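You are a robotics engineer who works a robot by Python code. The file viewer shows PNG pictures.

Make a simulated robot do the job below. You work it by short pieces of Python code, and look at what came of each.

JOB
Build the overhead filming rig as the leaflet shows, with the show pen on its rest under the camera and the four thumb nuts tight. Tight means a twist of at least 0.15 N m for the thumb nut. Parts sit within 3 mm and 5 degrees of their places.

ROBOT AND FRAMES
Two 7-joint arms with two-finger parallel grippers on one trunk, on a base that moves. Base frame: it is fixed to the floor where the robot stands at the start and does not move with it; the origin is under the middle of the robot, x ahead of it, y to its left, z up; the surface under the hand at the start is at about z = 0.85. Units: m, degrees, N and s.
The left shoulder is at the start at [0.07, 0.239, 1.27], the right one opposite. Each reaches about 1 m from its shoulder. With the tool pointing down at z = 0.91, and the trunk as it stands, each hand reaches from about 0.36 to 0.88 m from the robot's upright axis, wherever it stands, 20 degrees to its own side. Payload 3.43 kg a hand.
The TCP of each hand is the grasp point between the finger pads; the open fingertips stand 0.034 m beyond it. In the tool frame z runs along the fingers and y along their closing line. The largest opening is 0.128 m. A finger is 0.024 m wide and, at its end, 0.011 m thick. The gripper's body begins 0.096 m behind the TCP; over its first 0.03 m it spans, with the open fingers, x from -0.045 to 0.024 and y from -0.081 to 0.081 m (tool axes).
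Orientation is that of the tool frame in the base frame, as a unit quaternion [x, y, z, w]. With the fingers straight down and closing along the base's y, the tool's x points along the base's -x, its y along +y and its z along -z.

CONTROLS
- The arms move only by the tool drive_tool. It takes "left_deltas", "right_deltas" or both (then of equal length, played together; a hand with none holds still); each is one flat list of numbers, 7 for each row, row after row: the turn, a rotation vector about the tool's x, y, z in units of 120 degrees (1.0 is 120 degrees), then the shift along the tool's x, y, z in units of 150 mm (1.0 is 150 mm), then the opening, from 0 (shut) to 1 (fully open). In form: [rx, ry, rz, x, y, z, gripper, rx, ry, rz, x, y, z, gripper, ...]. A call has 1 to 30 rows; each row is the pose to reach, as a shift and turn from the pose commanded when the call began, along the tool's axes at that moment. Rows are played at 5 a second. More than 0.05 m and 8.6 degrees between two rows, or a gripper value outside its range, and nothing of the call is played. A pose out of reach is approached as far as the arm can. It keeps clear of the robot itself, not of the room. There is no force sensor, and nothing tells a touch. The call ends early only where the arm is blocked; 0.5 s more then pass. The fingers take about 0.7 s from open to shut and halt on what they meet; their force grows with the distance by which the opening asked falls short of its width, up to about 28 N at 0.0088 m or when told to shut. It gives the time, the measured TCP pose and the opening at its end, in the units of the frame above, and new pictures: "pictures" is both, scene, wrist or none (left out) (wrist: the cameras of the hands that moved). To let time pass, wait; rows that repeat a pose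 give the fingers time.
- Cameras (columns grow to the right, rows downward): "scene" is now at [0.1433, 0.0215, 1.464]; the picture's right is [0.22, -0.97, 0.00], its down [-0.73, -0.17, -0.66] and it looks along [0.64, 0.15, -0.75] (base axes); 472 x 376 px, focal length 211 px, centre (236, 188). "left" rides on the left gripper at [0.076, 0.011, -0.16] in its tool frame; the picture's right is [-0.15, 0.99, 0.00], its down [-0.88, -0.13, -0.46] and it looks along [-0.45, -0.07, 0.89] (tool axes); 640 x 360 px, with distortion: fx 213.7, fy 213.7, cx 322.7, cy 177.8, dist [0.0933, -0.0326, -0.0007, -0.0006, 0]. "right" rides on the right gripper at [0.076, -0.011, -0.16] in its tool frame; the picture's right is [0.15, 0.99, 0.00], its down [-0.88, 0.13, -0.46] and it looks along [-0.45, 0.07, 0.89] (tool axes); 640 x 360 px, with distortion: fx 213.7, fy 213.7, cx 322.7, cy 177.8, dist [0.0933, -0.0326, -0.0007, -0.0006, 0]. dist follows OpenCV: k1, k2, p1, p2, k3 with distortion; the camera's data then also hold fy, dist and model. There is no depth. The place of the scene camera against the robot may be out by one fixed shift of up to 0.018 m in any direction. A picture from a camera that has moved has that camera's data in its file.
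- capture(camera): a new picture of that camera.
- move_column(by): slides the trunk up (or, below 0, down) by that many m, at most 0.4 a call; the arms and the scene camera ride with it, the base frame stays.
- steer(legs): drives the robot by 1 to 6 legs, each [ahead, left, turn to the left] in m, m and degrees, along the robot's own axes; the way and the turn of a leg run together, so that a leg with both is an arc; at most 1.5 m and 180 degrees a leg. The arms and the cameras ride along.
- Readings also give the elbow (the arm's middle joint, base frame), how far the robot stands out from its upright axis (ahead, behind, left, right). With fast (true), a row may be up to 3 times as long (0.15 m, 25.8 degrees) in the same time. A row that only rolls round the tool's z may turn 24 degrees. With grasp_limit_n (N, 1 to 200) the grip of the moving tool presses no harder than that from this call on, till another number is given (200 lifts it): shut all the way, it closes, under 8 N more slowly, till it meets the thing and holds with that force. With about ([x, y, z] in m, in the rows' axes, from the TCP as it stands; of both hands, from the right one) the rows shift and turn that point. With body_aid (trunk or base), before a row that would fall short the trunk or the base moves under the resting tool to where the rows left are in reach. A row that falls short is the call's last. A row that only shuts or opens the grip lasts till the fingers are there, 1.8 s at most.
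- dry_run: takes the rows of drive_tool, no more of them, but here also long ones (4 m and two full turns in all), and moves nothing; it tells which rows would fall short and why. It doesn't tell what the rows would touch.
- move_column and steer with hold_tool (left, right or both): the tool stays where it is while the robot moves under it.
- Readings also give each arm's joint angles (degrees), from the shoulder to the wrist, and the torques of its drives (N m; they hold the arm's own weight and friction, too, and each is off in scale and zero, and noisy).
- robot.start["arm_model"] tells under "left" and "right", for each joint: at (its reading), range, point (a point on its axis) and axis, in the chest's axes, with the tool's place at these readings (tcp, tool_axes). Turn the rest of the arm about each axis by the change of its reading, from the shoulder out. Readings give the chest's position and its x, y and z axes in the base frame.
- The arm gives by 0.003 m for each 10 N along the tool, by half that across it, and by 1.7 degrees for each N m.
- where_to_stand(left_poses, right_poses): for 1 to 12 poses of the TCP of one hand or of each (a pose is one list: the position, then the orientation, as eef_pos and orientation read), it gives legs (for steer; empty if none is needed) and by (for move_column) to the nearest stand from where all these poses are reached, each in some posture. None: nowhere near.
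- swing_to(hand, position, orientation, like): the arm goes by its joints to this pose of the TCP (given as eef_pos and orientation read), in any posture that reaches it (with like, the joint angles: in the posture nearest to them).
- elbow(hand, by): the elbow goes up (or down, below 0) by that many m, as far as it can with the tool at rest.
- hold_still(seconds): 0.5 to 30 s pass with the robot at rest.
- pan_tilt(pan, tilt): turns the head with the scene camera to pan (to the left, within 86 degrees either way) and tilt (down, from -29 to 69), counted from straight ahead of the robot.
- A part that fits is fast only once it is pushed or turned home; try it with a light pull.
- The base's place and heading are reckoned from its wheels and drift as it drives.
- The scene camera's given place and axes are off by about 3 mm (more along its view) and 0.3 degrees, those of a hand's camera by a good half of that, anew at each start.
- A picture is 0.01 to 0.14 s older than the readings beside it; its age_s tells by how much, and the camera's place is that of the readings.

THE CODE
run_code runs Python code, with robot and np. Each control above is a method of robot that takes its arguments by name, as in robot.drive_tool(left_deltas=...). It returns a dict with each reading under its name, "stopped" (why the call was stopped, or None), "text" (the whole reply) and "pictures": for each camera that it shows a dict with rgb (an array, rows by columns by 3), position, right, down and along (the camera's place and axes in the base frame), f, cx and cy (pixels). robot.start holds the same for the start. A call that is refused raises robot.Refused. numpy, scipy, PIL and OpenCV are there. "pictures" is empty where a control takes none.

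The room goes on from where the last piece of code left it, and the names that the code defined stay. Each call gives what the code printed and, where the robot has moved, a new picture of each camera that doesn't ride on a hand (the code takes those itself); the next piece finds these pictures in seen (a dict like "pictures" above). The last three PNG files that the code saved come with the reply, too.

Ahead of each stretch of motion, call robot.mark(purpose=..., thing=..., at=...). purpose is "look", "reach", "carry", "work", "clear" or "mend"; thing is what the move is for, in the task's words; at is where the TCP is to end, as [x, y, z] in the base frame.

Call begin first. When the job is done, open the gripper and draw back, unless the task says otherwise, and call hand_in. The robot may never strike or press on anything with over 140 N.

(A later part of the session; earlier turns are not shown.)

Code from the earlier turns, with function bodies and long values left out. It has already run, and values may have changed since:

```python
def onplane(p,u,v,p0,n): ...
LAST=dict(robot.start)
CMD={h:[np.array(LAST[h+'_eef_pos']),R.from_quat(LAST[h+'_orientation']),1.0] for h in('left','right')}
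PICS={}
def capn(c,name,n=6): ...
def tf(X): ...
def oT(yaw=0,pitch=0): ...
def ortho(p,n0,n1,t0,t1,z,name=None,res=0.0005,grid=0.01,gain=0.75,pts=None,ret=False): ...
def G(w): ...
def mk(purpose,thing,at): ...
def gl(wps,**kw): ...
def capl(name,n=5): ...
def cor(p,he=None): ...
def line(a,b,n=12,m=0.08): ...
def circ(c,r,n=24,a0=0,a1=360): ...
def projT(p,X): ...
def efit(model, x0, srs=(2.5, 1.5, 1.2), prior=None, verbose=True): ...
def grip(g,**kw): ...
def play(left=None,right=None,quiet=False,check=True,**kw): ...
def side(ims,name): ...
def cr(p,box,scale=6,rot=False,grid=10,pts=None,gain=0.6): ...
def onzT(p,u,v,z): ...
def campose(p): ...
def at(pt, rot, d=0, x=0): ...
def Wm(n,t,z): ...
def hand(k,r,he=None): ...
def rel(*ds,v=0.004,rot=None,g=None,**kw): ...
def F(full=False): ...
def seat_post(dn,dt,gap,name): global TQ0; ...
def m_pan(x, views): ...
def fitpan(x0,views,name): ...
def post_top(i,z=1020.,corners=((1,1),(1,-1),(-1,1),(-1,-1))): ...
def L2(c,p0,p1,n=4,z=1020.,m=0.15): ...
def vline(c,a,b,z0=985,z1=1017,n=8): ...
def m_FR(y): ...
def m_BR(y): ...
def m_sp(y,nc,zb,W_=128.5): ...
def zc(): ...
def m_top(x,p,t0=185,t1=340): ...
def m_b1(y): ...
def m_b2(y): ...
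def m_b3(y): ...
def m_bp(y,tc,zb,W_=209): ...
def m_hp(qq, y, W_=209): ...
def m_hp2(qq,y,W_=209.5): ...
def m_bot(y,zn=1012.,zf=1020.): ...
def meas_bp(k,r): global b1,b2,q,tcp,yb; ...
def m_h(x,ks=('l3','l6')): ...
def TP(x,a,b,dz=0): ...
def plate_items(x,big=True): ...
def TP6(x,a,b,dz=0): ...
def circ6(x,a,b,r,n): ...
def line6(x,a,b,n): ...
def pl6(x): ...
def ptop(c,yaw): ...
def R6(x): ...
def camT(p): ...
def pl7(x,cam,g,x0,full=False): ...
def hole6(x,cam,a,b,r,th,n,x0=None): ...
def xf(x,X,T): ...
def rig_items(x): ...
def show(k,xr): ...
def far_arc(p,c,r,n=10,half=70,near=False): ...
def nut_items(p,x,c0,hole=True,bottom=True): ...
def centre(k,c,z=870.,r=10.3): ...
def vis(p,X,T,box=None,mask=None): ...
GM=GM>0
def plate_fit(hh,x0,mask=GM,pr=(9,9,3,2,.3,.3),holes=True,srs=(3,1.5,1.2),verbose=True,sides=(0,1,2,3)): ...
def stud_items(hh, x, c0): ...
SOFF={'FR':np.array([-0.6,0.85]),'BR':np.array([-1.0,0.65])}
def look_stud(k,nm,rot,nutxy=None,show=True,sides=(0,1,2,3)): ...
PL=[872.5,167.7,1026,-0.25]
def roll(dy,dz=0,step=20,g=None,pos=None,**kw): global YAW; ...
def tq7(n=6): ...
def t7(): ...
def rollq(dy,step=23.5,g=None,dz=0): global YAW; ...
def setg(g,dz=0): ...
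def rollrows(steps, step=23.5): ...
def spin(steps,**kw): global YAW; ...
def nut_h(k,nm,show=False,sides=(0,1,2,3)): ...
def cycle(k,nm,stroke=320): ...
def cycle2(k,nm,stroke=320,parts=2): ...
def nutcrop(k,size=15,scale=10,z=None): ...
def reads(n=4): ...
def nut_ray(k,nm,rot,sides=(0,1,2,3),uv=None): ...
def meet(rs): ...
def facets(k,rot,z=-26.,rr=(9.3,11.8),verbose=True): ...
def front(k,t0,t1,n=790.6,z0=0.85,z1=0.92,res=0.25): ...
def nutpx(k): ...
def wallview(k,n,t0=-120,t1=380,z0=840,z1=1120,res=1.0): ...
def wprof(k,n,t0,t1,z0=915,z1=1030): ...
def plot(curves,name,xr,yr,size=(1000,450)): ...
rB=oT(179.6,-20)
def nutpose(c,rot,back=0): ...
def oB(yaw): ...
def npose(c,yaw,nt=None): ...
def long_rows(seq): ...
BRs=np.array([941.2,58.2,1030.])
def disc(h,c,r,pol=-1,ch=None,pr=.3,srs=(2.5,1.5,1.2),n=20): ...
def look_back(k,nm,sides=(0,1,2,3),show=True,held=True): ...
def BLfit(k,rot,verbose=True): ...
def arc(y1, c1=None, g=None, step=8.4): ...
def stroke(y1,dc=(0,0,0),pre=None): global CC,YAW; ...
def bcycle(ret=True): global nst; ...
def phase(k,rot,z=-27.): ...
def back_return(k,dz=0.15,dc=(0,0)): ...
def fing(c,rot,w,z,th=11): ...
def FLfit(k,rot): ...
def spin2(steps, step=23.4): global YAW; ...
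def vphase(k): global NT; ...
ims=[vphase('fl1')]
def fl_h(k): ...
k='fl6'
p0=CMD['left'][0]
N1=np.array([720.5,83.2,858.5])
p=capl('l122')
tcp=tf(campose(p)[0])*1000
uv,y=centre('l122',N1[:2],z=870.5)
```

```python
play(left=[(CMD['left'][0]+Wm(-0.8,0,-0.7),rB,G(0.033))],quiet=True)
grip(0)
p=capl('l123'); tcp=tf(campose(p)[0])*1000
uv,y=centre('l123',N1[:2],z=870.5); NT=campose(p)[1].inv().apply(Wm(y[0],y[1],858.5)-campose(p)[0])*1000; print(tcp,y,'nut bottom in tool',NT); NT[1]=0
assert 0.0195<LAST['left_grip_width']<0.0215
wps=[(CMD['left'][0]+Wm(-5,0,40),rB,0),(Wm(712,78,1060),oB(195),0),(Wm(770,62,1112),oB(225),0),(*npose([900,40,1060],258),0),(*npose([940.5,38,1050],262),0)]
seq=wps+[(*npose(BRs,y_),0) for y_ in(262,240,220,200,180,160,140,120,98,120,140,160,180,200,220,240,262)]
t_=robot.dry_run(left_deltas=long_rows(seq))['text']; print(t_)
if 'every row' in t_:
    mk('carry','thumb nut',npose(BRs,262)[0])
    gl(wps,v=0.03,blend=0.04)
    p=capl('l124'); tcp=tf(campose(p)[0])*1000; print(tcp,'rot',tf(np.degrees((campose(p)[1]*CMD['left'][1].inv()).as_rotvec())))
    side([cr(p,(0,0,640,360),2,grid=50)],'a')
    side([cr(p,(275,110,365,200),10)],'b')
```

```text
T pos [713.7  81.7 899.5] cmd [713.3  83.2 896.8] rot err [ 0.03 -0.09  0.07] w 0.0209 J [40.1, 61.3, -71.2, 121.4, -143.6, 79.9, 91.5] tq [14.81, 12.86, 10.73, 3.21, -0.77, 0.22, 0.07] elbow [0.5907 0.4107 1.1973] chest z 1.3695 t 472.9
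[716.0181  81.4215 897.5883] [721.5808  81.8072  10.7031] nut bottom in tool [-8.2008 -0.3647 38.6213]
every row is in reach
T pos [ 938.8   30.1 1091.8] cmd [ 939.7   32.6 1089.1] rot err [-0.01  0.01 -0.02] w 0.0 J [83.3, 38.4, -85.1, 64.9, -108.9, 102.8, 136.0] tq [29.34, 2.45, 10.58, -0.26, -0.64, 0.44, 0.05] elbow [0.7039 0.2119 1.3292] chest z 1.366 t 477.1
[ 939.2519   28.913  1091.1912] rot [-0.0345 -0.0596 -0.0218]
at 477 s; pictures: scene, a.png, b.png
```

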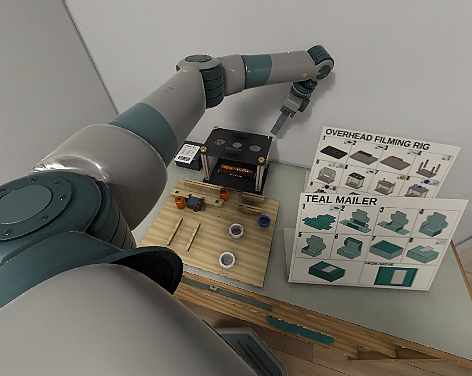

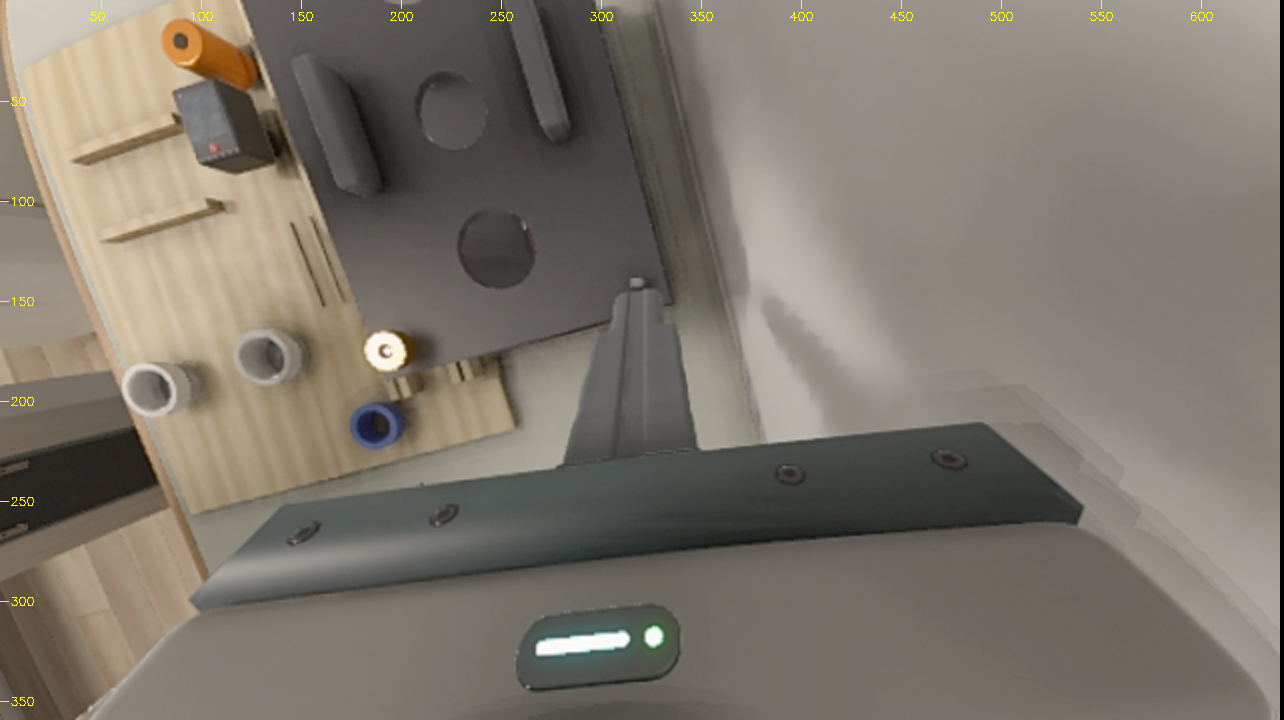

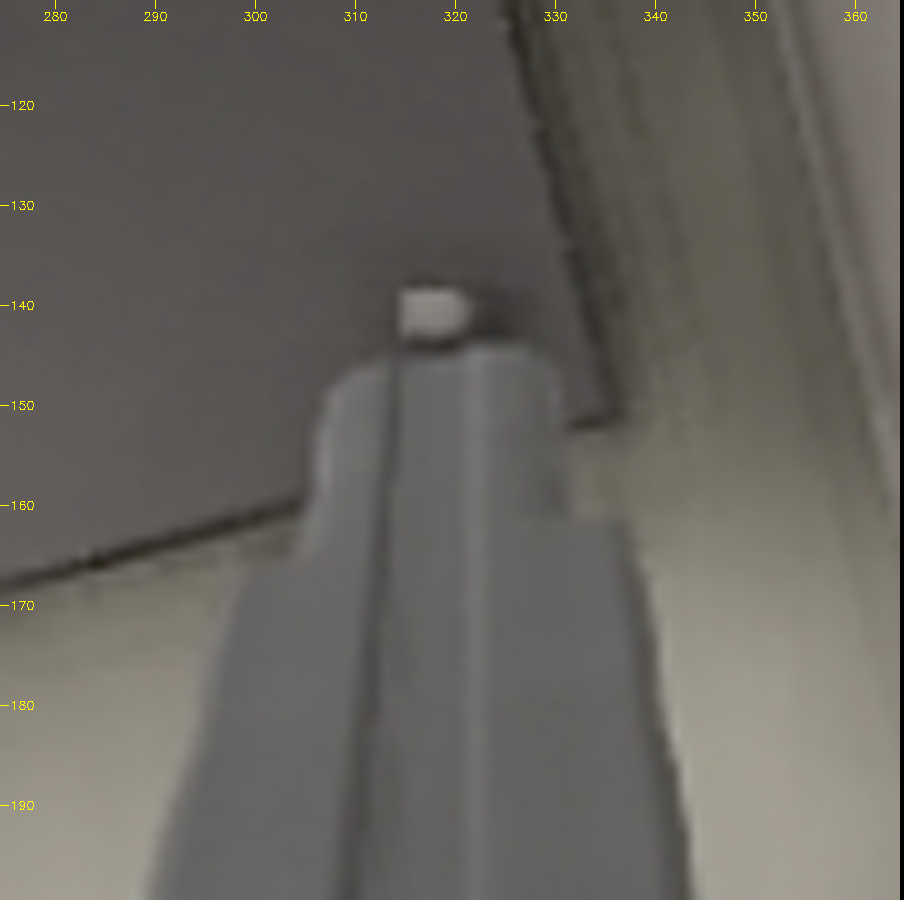

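```python
s=capn('scene','s124',12)
side([cr(s,(165,115,300,290),6,gain=0.6)],'a')
side([cr(p,(0,0,330,280),4,gain=0.7,grid=50)],'b')
side([cr(s,(0,0,472,376),3,gain=0.8,grid=50)],'c')
```

```text
at 477 s; pictures: a.png, b.png, c.png
```

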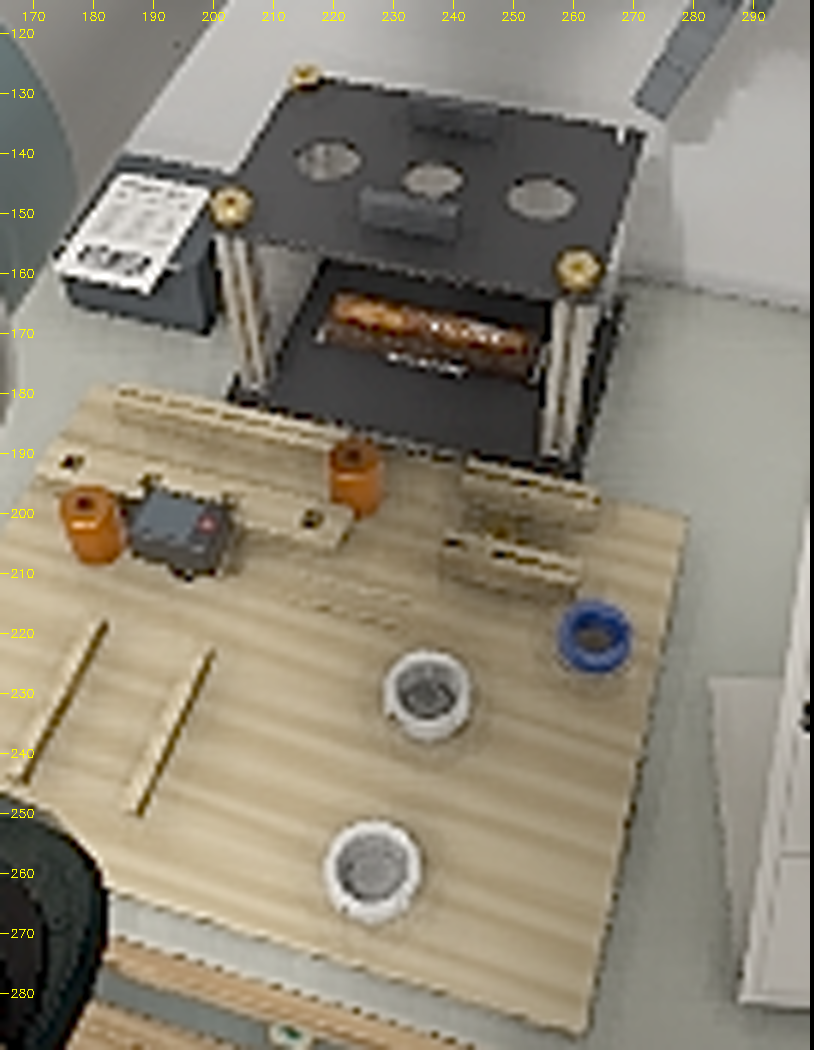

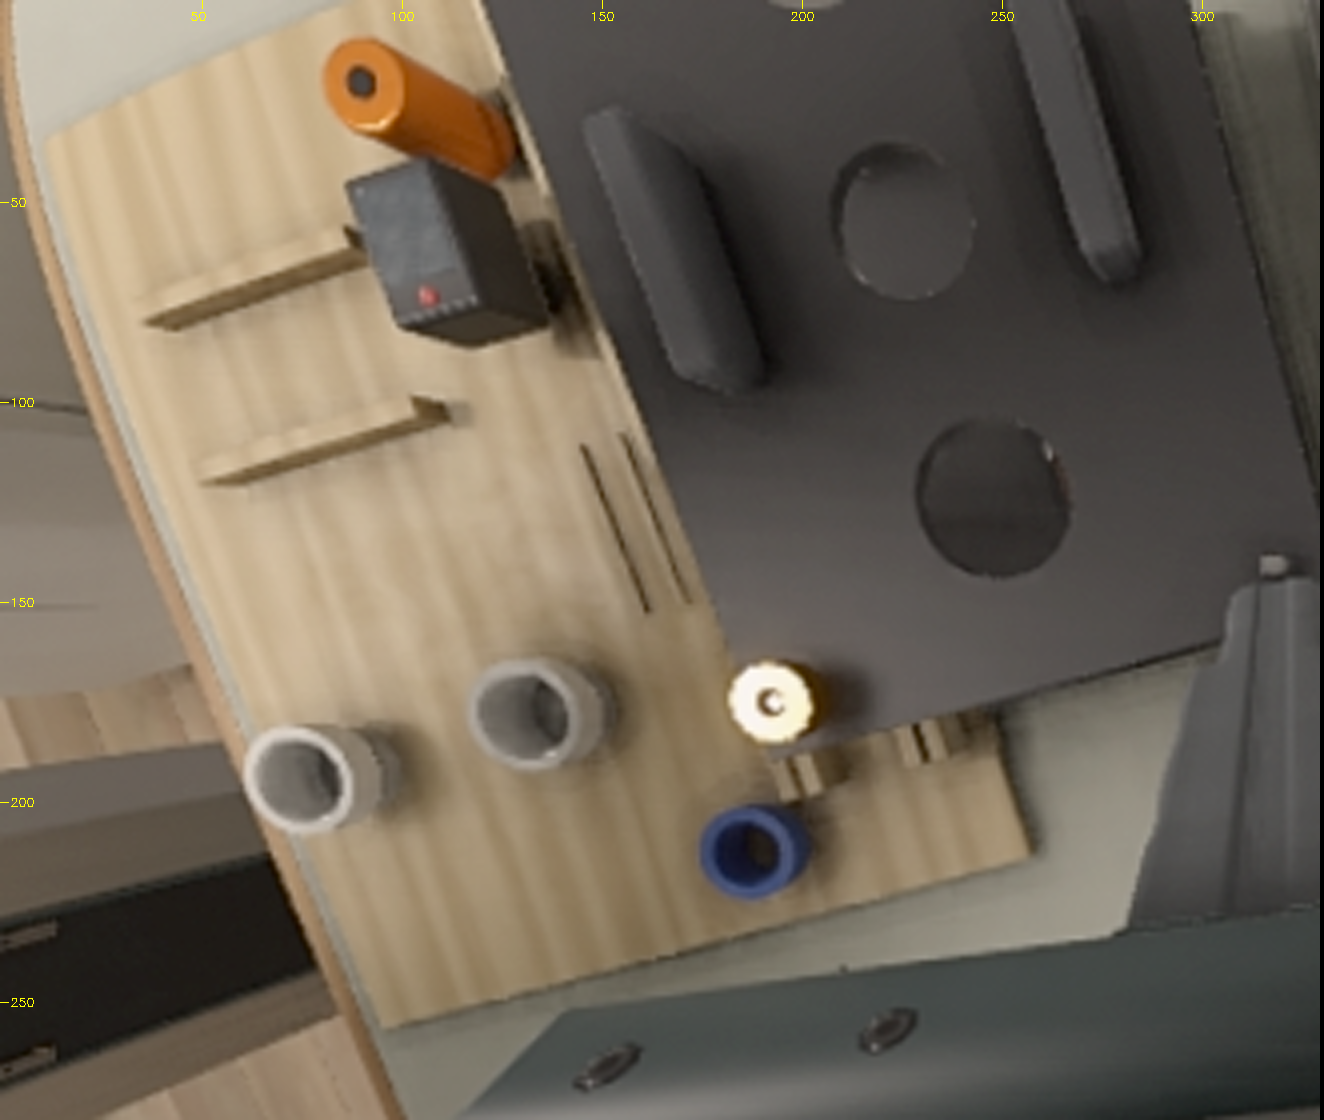

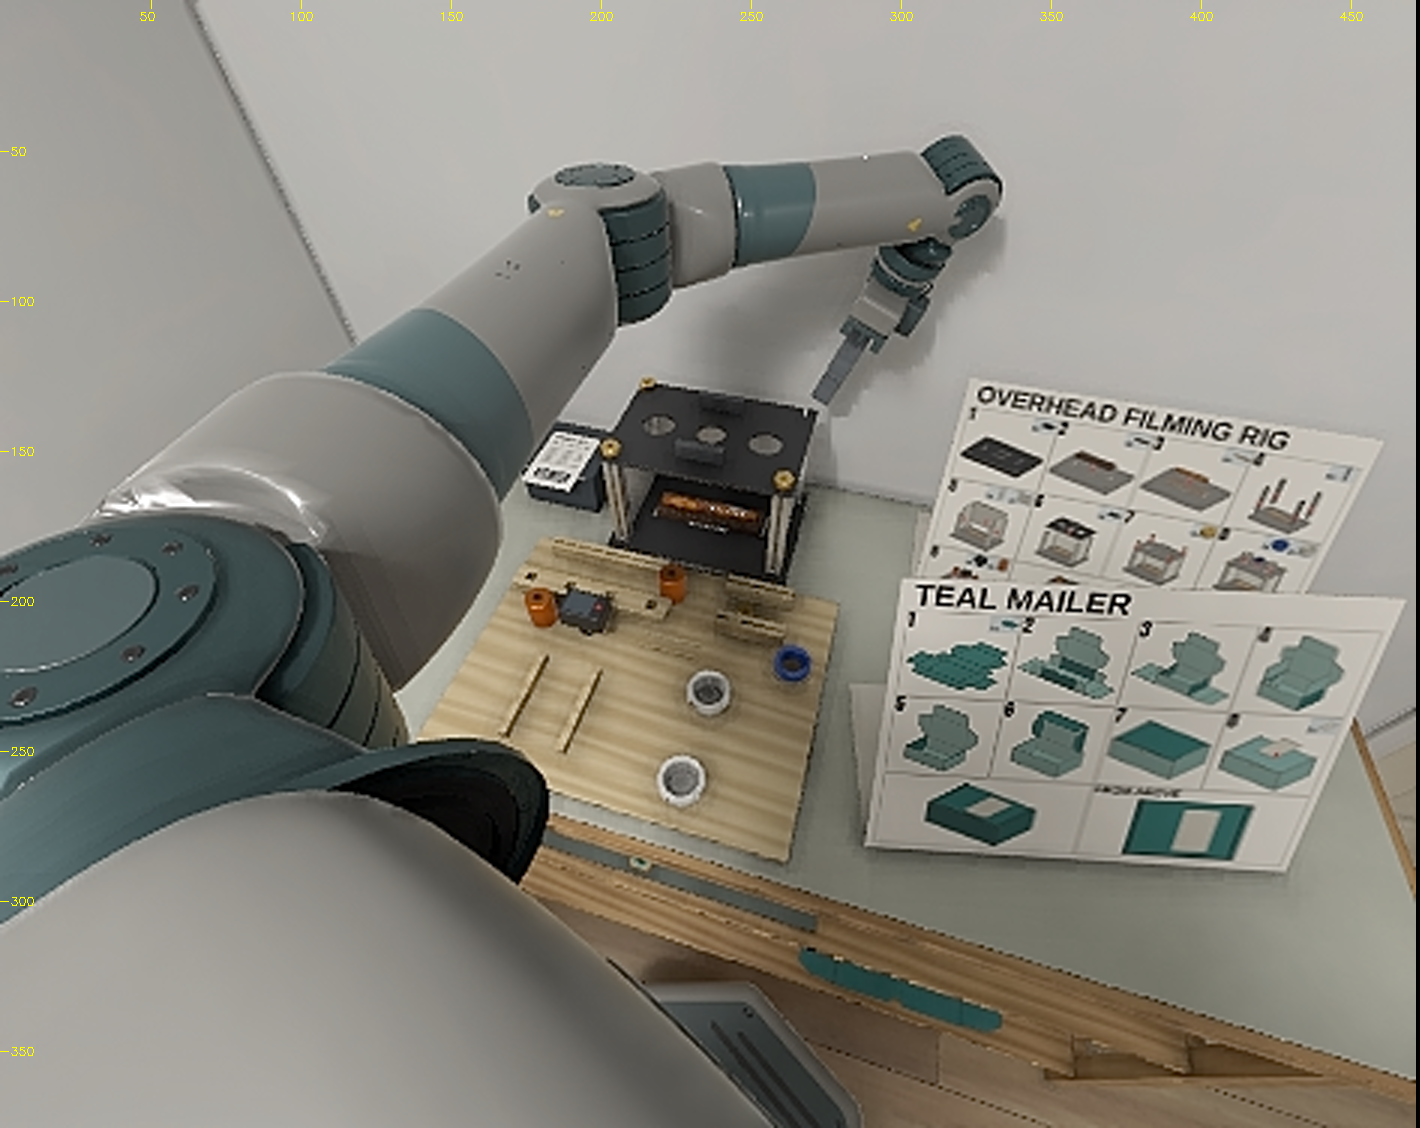

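```python
side([cr(k,(290,130,355,200),8,gain=0.5) for k in('l105','l122','l123')],'a')
ims=[ortho(cor(k),0.675,0.775,0.02,0.13,0.879,res=0.00022,ret=True,gain=0.8) for k in('l102','l72','l95')]
side(ims,'b')
side([cr(PICS[k],(232,185,270,218),16,gain=0.6) for k in('s110','s124')],'c')
```

```text
at 477 s; pictures: a.png, b.png, c.png
```

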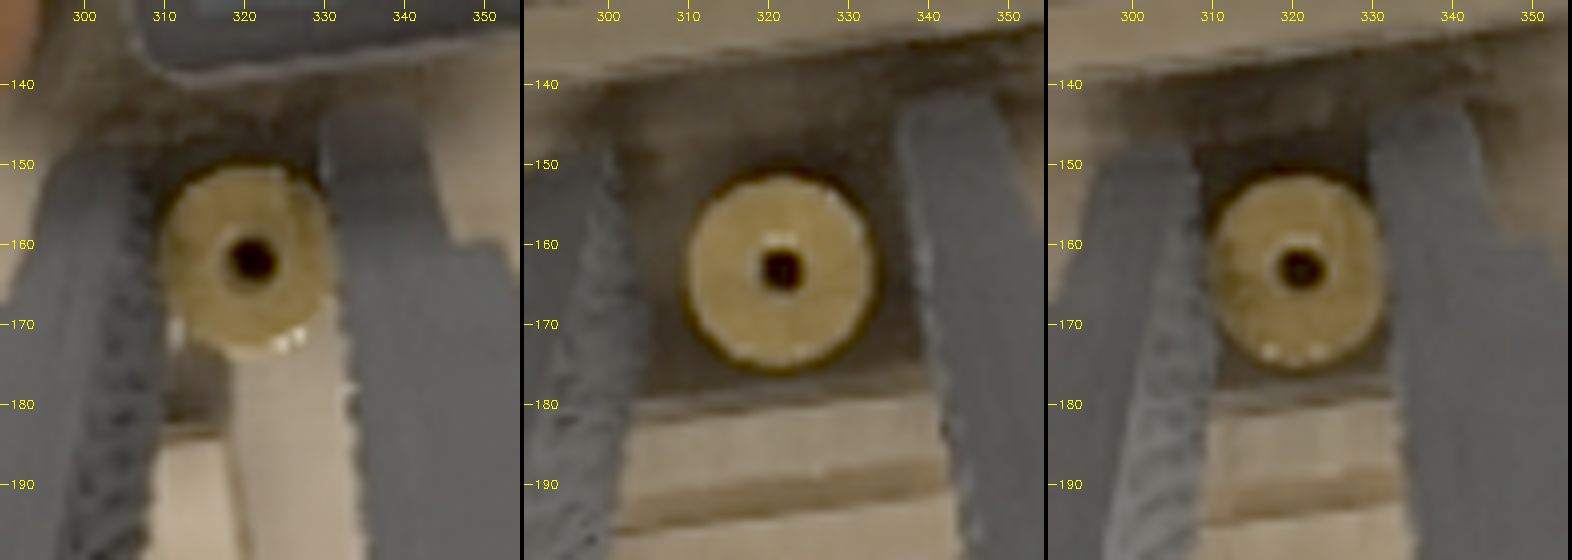

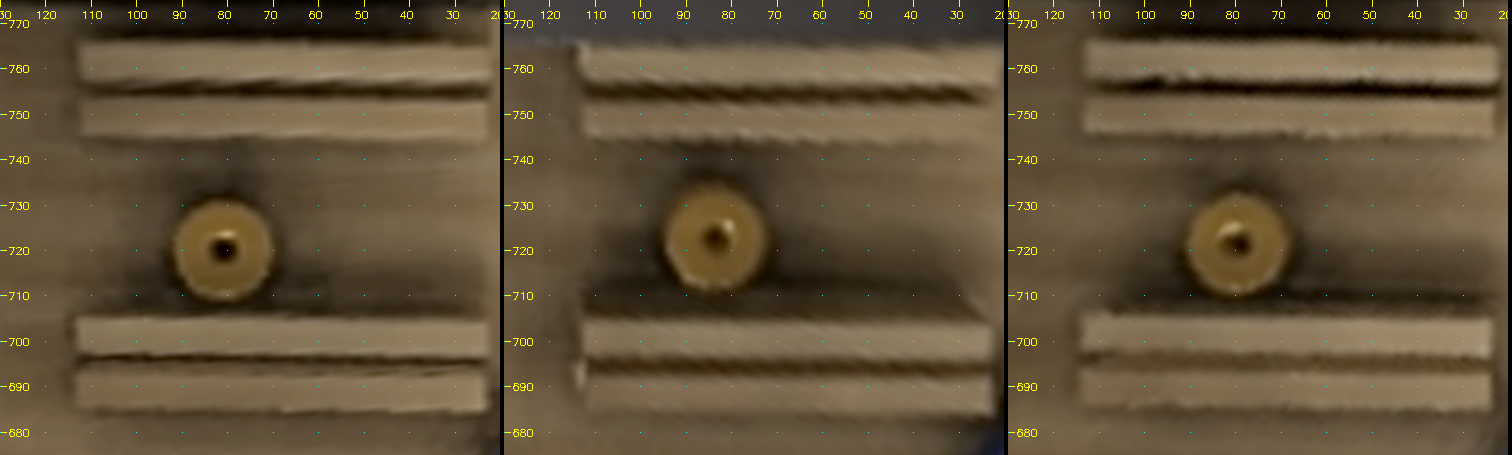

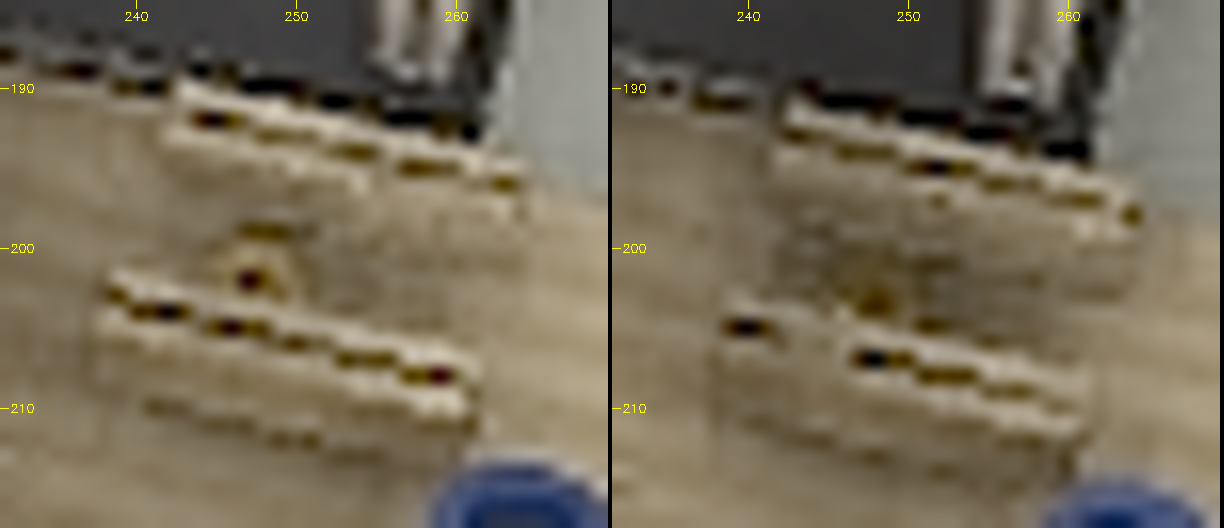

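```python
q=PICS['s110']; pc,rc=campose(cor('l110'))
# calibrate the scene camera's offset on the hand camera's known place
print('cam px',projT(q,tf(pc+rc.apply([0.0755,0.0115,-0.1595]))*1000),'tip px',projT(q,tf(pc+rc.apply([0,0.016,0.034]))*1000))
for u,v in((216.5,67),(215.5,73),(210,74),(207.5,70),(208,64.5),(213,63.5),(203,68)):
    X=onplane(q,u,v,pc+rc.apply([0,0.0115,0]),rc.apply([0,1,0])); print((u,v),(rc.inv().apply(X-pc)*1000).round(0))
side([cr(q,(175,45,235,135),10,gain=0.7)],'a')
# chock top height from two views of its far top edge
for k in('l102','l72','l95','l121','l103','l68'):
    c_=camT(cor(k)); print(k,c_.round(0))
ims=[ortho(cor(k),0.675,0.775,0.02,0.13,0.884,res=0.00022,ret=True,gain=0.8) for k in('l102','l72','l103')]
side(ims,'b')
```

```text
cam px [215.033   77.1767] tip px [218.1977 130.0422]
(216.5, 67) [  94.   11. -187.]
(215.5, 73) [  83.   11. -171.]
(210, 74) [  63.   11. -174.]
(207.5, 70) [  61.   11. -188.]
(208, 64.5) [  70.   12. -203.]
(213, 63.5) [  87.   11. -200.]
(203, 68) [  49.   11. -198.]
l102 [ 725.   54. 1221.]
l72 [ 818.  133. 1232.]
l95 [ 752.   -1. 1223.]
l121 [ 718.   67. 1104.]
l103 [ 608.  281. 1101.]
l68 [ 624.  134. 1080.]
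at 477 s; pictures: a.png, b.png
```

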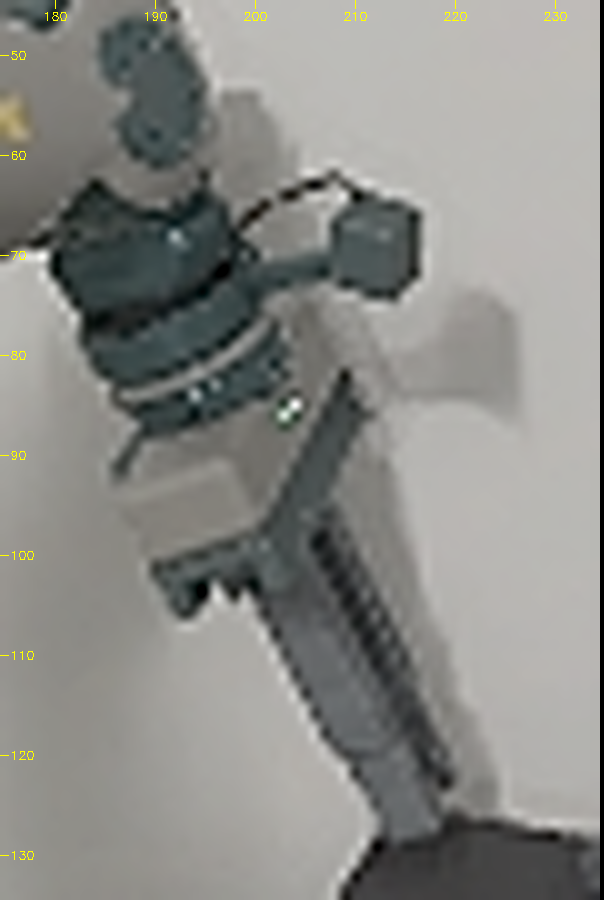

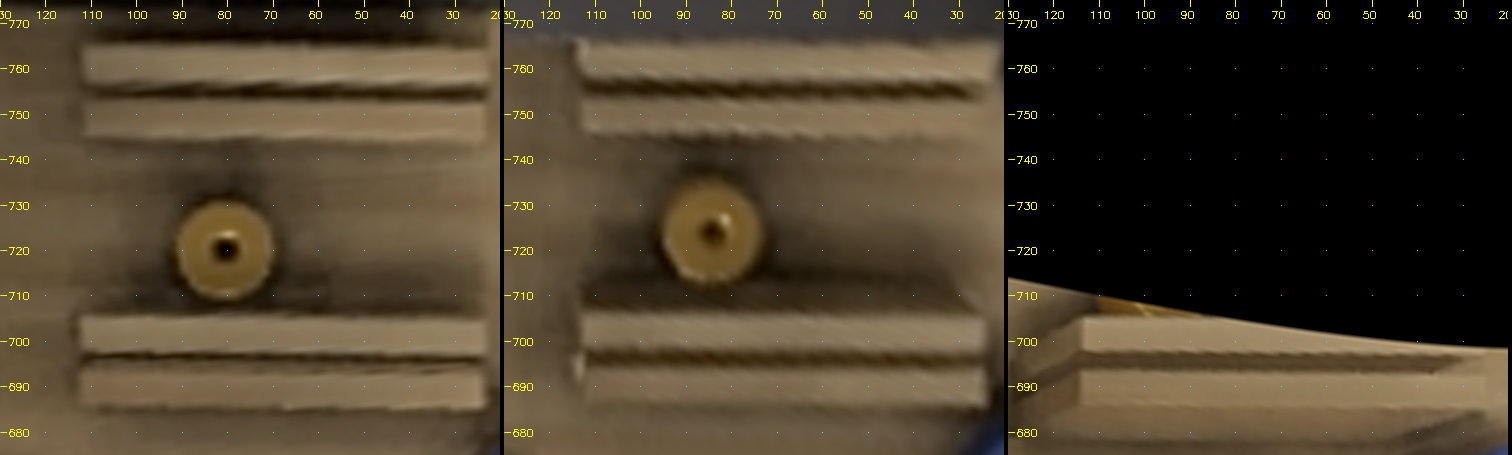

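```python
PIT=-13
def oB(yaw): return oT(yaw,PIT)
rB=oB(179.6); NT=np.array([-6.05,0,38.2])
def nutpose(c,rot,back=0): return at(c,rot,38.2+back,-6.05)
N1=np.array([720.0,82.5,858.5])
mk('mend','thumb nut',nutpose(N1,rB))
gl([(Wm(880,36,1104),oT(255,-19),G(0.01)),(Wm(760,62,1108),oT(222,-16),G(0.03)),(Wm(705,80,1030),oB(190),G(0.036)),(nutpose(N1,rB,40),rB,G(0.036))],v=0.035,blend=0.04)
p=capl('l125'); tcp=tf(campose(p)[0])*1000; print(tcp,'rot',tf(np.degrees((campose(p)[1]*rB.inv()).as_rotvec())))
side([cr(p,(250,100,400,220),7,gain=0.6)],'a')
side([ortho(p,0.675,0.775,0.04,0.13,0.8705,res=0.00015,ret=True,gain=0.8)],'b')
```

```text
T pos [707.2  81.  936.9] cmd [708.3  82.6 936.1] rot err [ 0.01 -0.14 -0.32] w 0.0359 J [65.0, 64.2, -95.0, 122.5, -128.7, 73.9, 94.8] tq [16.2, 7.88, 10.21, 1.68, -0.6, 0.14, -0.01] elbow [0.6308 0.404  1.279 ] chest z 1.371 t 480.5
[709.2783  81.2916 936.7041] rot [ 0.0238 -0.161  -0.1236]
at 481 s; pictures: scene, a.png, b.png
```

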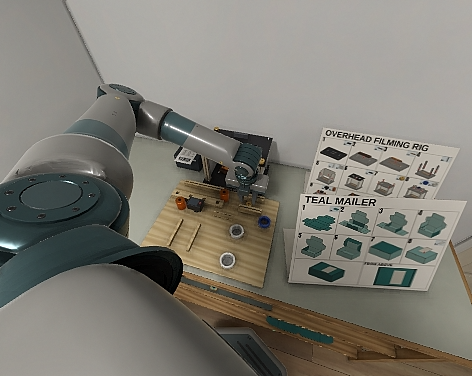

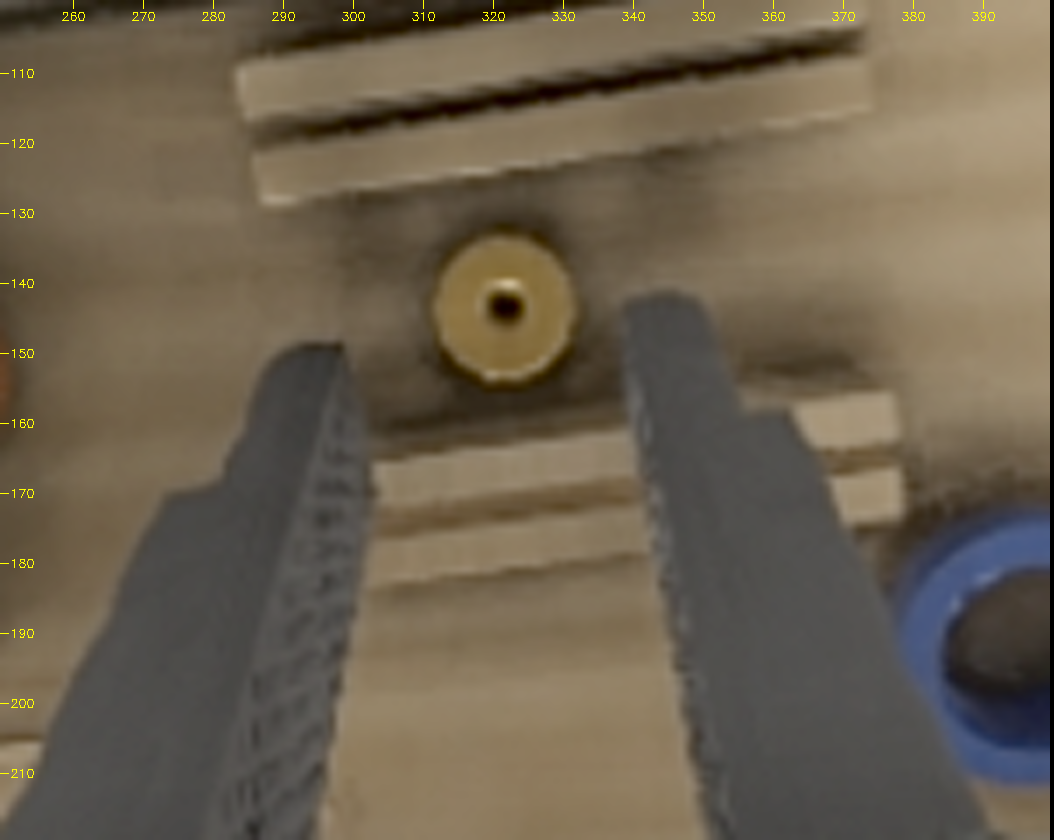

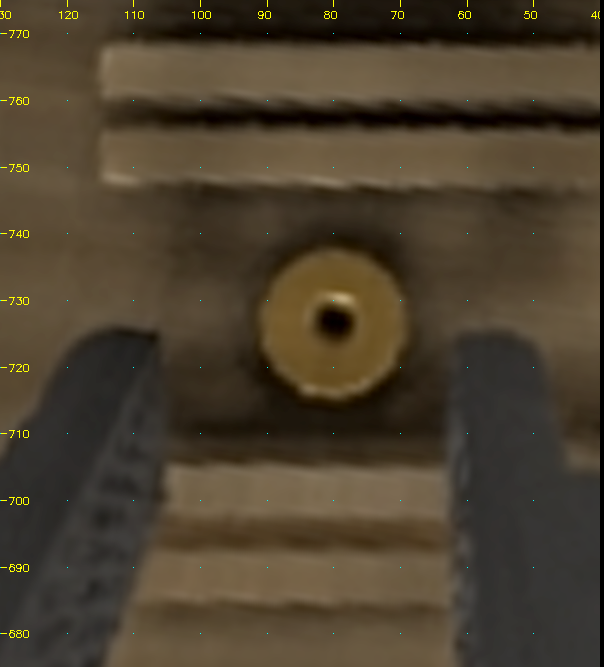

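```python
uv,y=centre('l125',(726.7,80),z=870.5); print(y)
def nutpose(c,rot,back=0): return at(c,rot,38.7+back,-3.8)
N1=np.array([y[0]-1.0,y[1]+1.3,857.3])
gl([(nutpose(N1,rB,27),rB,G(0.034)),(nutpose(N1,rB),rB,G(0.034))],v=0.008,blend=0.003)
p=capl('l126'); tcp=tf(campose(p)[0])*1000; print(tcp,'rot',tf(np.degrees((campose(p)[1]*rB.inv()).as_rotvec())))
uv,y=centre('l126',N1[:2],z=870.5); print(y,'nut bottom in tool',campose(p)[1].inv().apply(Wm(y[0],y[1],858.5)-campose(p)[0])*1000)
side([cr(p,(uv[0]-50,uv[1]-50,uv[0]+50,uv[1]+40),9,pts=[uv])],'b')
```

```text
[726.4628  80.0358  10.8264]
T pos [720.5  80.9 897.7] cmd [720.5  81.4 895.9] rot err [ 0.   -0.02 -0.32] w 0.0339 J [61.5, 62.2, -95.4, 116.7, -131.2, 69.8, 93.5] tq [16.56, 8.31, 10.81, 1.49, -0.58, 0.16, -0.09] elbow [0.6303 0.3941 1.2601] chest z 1.371 t 482.6
[721.7453  81.0996 897.0423] rot [ 0.0615 -0.1144 -0.2148]
[725.862   80.3077  10.937 ] nut bottom in tool [-4.7271  0.7897 38.4722]
at 483 s; pictures: scene, b.png
```

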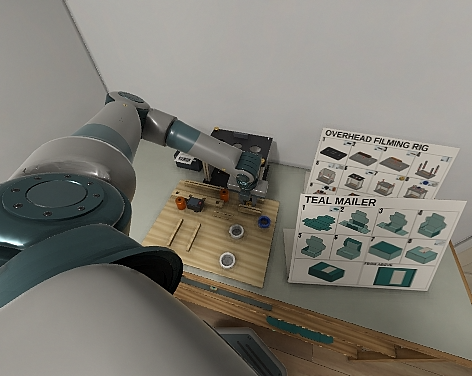

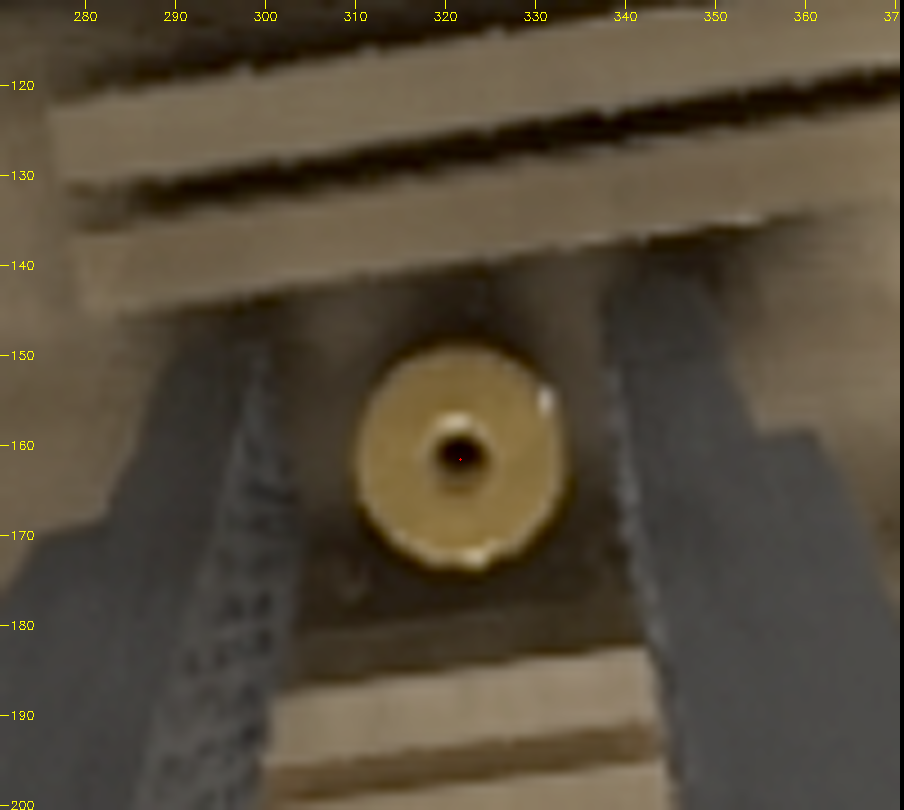

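```python
play(left=[(CMD['left'][0]+Wm(-0.8,-0.8,-0.5),rB,G(0.034))],quiet=True)
grip(0)
p=capl('l127'); tcp=tf(campose(p)[0])*1000
uv,y=centre('l127',N1[:2],z=870.5); NT=campose(p)[1].inv().apply(Wm(y[0],y[1],858.5)-campose(p)[0])*1000; print(tcp,y,'nut bottom in tool',NT); NT[1]=0
mk('carry','thumb nut',npose(BRs,262)[0])
rel((-4,0,45),v=0.012)
p=capl('l128')
side([cr(k,(290,130,355,200),8,gain=0.5) for k in('l127','l128')],'a')
```

```text
T pos [720.9  80.4 896.7] cmd [719.7  80.6 895.4] rot err [ 0.1  -0.02 -0.2 ] w 0.0207 J [61.4, 62.0, -95.3, 116.7, -131.2, 70.0, 93.6] tq [17.83, 7.65, 10.8, 1.8, -0.52, 0.27, 0.0] elbow [0.6309 0.3915 1.2609] chest z 1.371 t 483.7
[720.7083  80.0873 896.8523] [725.6677  80.4603  10.9574] nut bottom in tool [-3.8633 -0.3857 38.478 ]
T pos [716.   79.9 941.2] cmd [715.7  80.6 940.4] rot err [ 0.   -0.02 -0.32] w 0.0207 J [65.8, 64.1, -94.5, 121.4, -127.3, 74.0, 93.5] tq [17.69, 7.52, 11.29, 1.79, -0.46, 0.28, -0.06] elbow [0.6331 0.4016 1.2803] chest z 1.3707 t 485.3
at 485 s; pictures: scene, a.png
```

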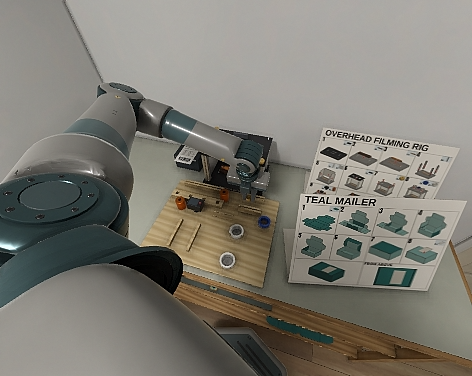

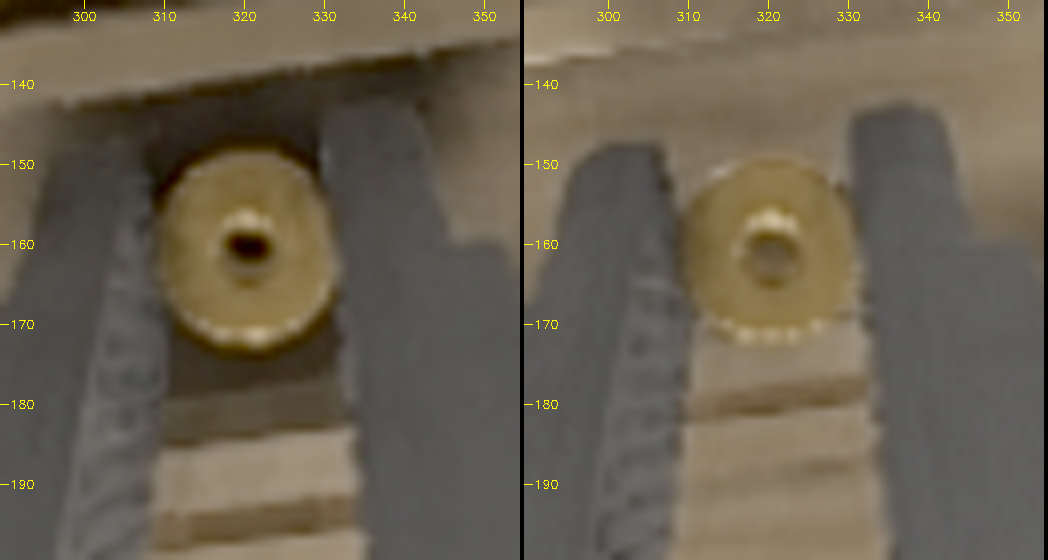

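```python
wps=[(Wm(712,78,1060),oB(195),0),(Wm(770,62,1112),oB(225),0),(*npose([900,42,1060],258),0),(*npose([941,42,1052],262),0)]
seq=wps+[(*npose(BRs,y_),0) for y_ in(262,240,220,200,180,160,140,120,98,120,140,160,180,200,220,240,262)]
t_=robot.dry_run(left_deltas=long_rows(seq))['text']; print(t_); assert 'every row' in t_
gl(wps,v=0.028,blend=0.04)
p=capl('l129'); tcp=tf(campose(p)[0])*1000; rot=CMD['left'][1]; h=hand('l129',rot); re=tf(np.degrees((campose(p)[1]*rot.inv()).as_rotvec())); print(tcp,re)
xp,pts=plate_fit(h,[PL[0]-0.5-tcp[0],PL[1]-tcp[1],PL[2]-tcp[2],-0.3-re[2],-re[0],-re[1]],pr=(9,9,1.5,2,.2,.2),holes=False)
c=TP6(xp,70,-110,10.5); sBR,r_=disc(h,c,3.0); SOFF['BR']=(sBR-c)[:2]; print('stud',sBR,r_,SOFF['BR'])
nb=tf(rot.apply(NT)); nc,r_=disc(h,nb+[0,0,12],10.9,pol=-1,ch=[1,0.6,-1.6],n=32); nh,r2=disc(h,nc-[0,0,2],3.0,pol=1,ch=[1,0.6,-1.6]); print('expected',nb,'nut',nc,r_,nh,'move',sBR-nc,'gap',nb[2]-sBR[2])
side([cr(p,(120,0,350,200),6,pts=np.r_[pts,projT(h,circ(sBR,3,10)[0]),projT(h,circ(nc,r_,20)[0])])],'a')
side([cr(p,(295,125,345,180),14,pts=np.r_[pts,projT(h,circ(sBR,3,10)[0]),projT(h,circ(nc,r_,20)[0])])],'b')
```

```text
every row is in reach
T pos [ 937.3   34.8 1092.5] cmd [ 940.3   37.2 1090.4] rot err [ 0.04 -0.01 -0.04] w 0.0207 J [82.9, 42.2, -83.2, 67.5, -104.9, 99.0, 135.3] tq [29.63, 1.88, 10.88, -0.78, -0.57, 0.36, -0.03] elbow [0.7022 0.239  1.3291] chest z 1.3674 t 489.2
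[ 938.1985   36.5618 1092.7502] [ 0.2023 -0.1006  0.1028]
fit [-63.61 132.83 -63.7   -0.39  -0.41   0.13] sd [0.07 0.09 0.27 0.07 0.12 0.17] med res 0.12 n=67
stud [  4.0762  22.7563 -52.5626] 2.5808754652637256 [-1.5882  0.3155]
expected [  0.6807   4.8437 -38.3609] nut [  0.499    5.3757 -26.3609] 10.84140781047413 [ -0.0194   3.2085 -28.3609] move [  3.5771  17.3806 -26.2017] gap 14.201740433963543
at 489 s; pictures: scene, a.png, b.png
```

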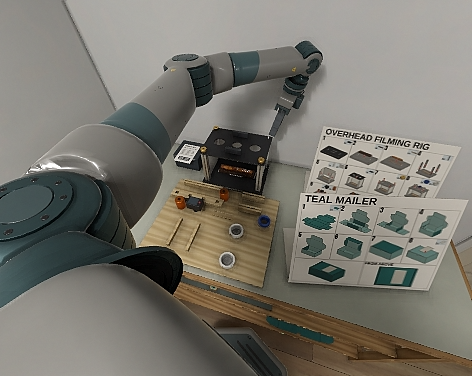

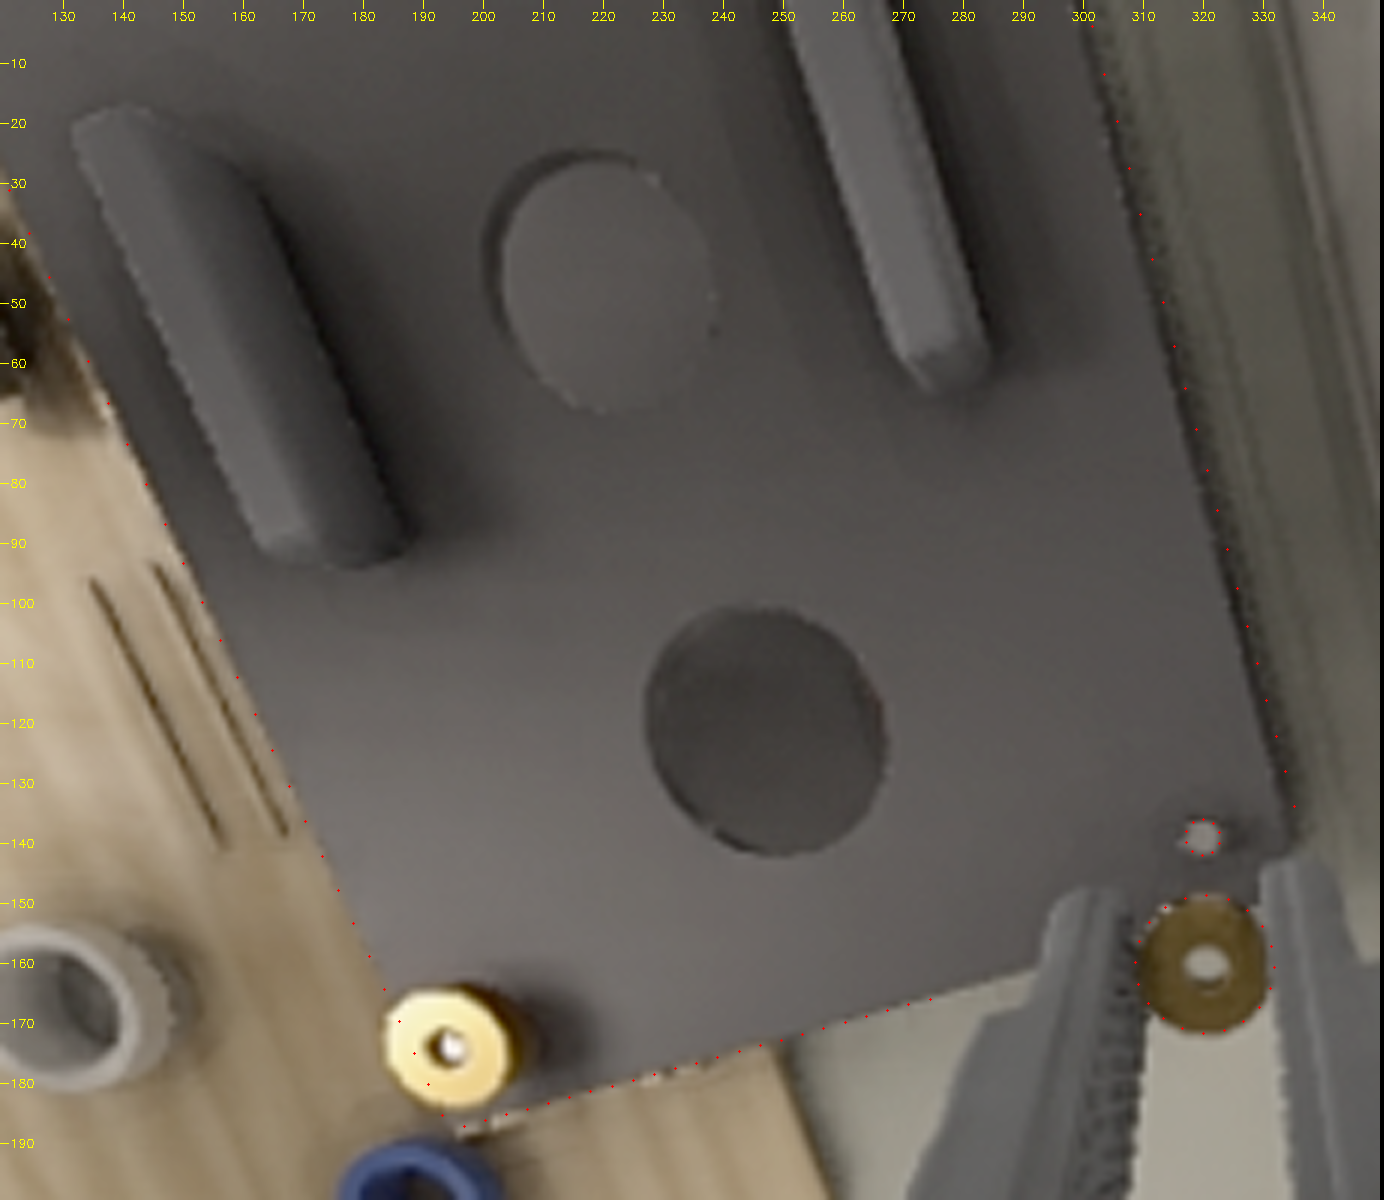

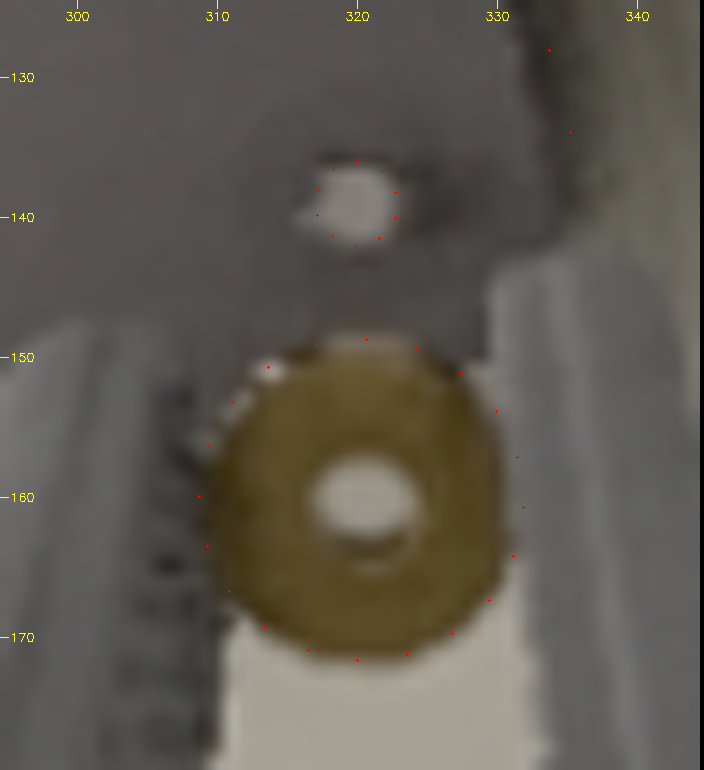

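```python
def BRfit(k,rot):
    p=cor(k); tcp=tf(campose(p)[0])*1000; h=hand(k,rot); re=tf(np.degrees((campose(p)[1]*rot.inv()).as_rotvec())); cam=camT(h)
    x0=np.array([PL[0]-0.5-tcp[0],PL[1]+0.5-tcp[1],PL[2]-tcp[2],-0.3-re[2],-re[0],-re[1]])
    def items(x):
        return [(*line(TP6(x,-45,-125),TP6(x,60,-125),24,0),dict(pol=1)),(*line(TP6(x,85,-100),TP6(x,85,-20),24,0),dict(pol=-1)),(*xf(x,*circ((0,-72,0),21.5,32)),dict(pol=1)),(*line(TP6(x,-85,0),TP6(x,-85,-90),20,0),dict(ch=[1,0.5,-1.1]))]
    kk=[vis(h,X,T,mask=GM) for X,T,o in items(x0)]
    m=lambda x:[(h,X[q],T[q],o) for (X,T,o),q in zip(items(x),kk) if q.sum()>1]
    x=efit(m,x0,srs=(3,1.5,1.2),prior=(9,9,2.,2,.15,.15))
    return x,TP6(x,70,-110,10.5),np.concatenate([projT(h,i[1]) for i in m(x)])
xa,ca,pa=BRfit('l129',rot); sBR=onzT(h,319.9,139.0,ca[2]); off=sBR-ca; nB=onzT(h,320.5,159.9,nb[2]+6); print(ca,sBR,off,nB)
mv=sBR-nB; gap=nb[2]-ca[2]; print(mv,gap)
rel((mv[0],mv[1],-(gap-3.2)/2),(mv[0],mv[1],-(gap-3.2)),v=0.007)
TQ0=list(LAST['left_joint torques'])
p=capl('l130'); print(tf(campose(p)[0])*1000)
xb,cb,pb=BRfit('l130',rot); print('stud-nut',(cb+off-nB)[:2],'gap',nb[2]-cb[2])
side([cr('l129',(130,10,350,220),3.5,pts=pa),cr('l130',(130,10,350,220),3.5,pts=pb)],'a')
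side([cr('l130',(298,138,342,182),14,gain=0.5)],'b')
```

```text
fit [-65.91 132.47 -65.66  -0.45  -0.21  -0.56] sd [0.09 0.05 0.22 0.07 0.1  0.12] med res 0.10 n=91
[  3.1123  21.9585 -54.0878] [  3.9179  22.7863 -54.0878] [0.8056 0.8278 0.    ] [  0.2388   4.8656 -32.3609]
[  3.6792  17.9207 -21.7269] 15.72689245627501
T pos [ 942.8   53.5 1081.2] cmd [ 944.    55.1 1077.8] rot err [ 0.04 -0.17 -0.06] w 0.0207 J [81.9, 43.6, -83.3, 67.1, -105.4, 97.6, 133.8] tq [28.16, 3.01, 11.15, -0.44, -0.46, 0.41, 0.0] elbow [0.7019 0.2491 1.3252] chest z 1.3674 t 491.0
[ 943.9957   53.4799 1081.6597]
fit [-70.92 113.94 -52.68  -0.61   0.04  -0.67] sd [0.09 0.04 0.21 0.07 0.09 0.1 ] med res 0.10 n=89
stud-nut [-1.6661 -0.8475] gap 3.089814470373433
at 491 s; pictures: scene, a.png, b.png
```

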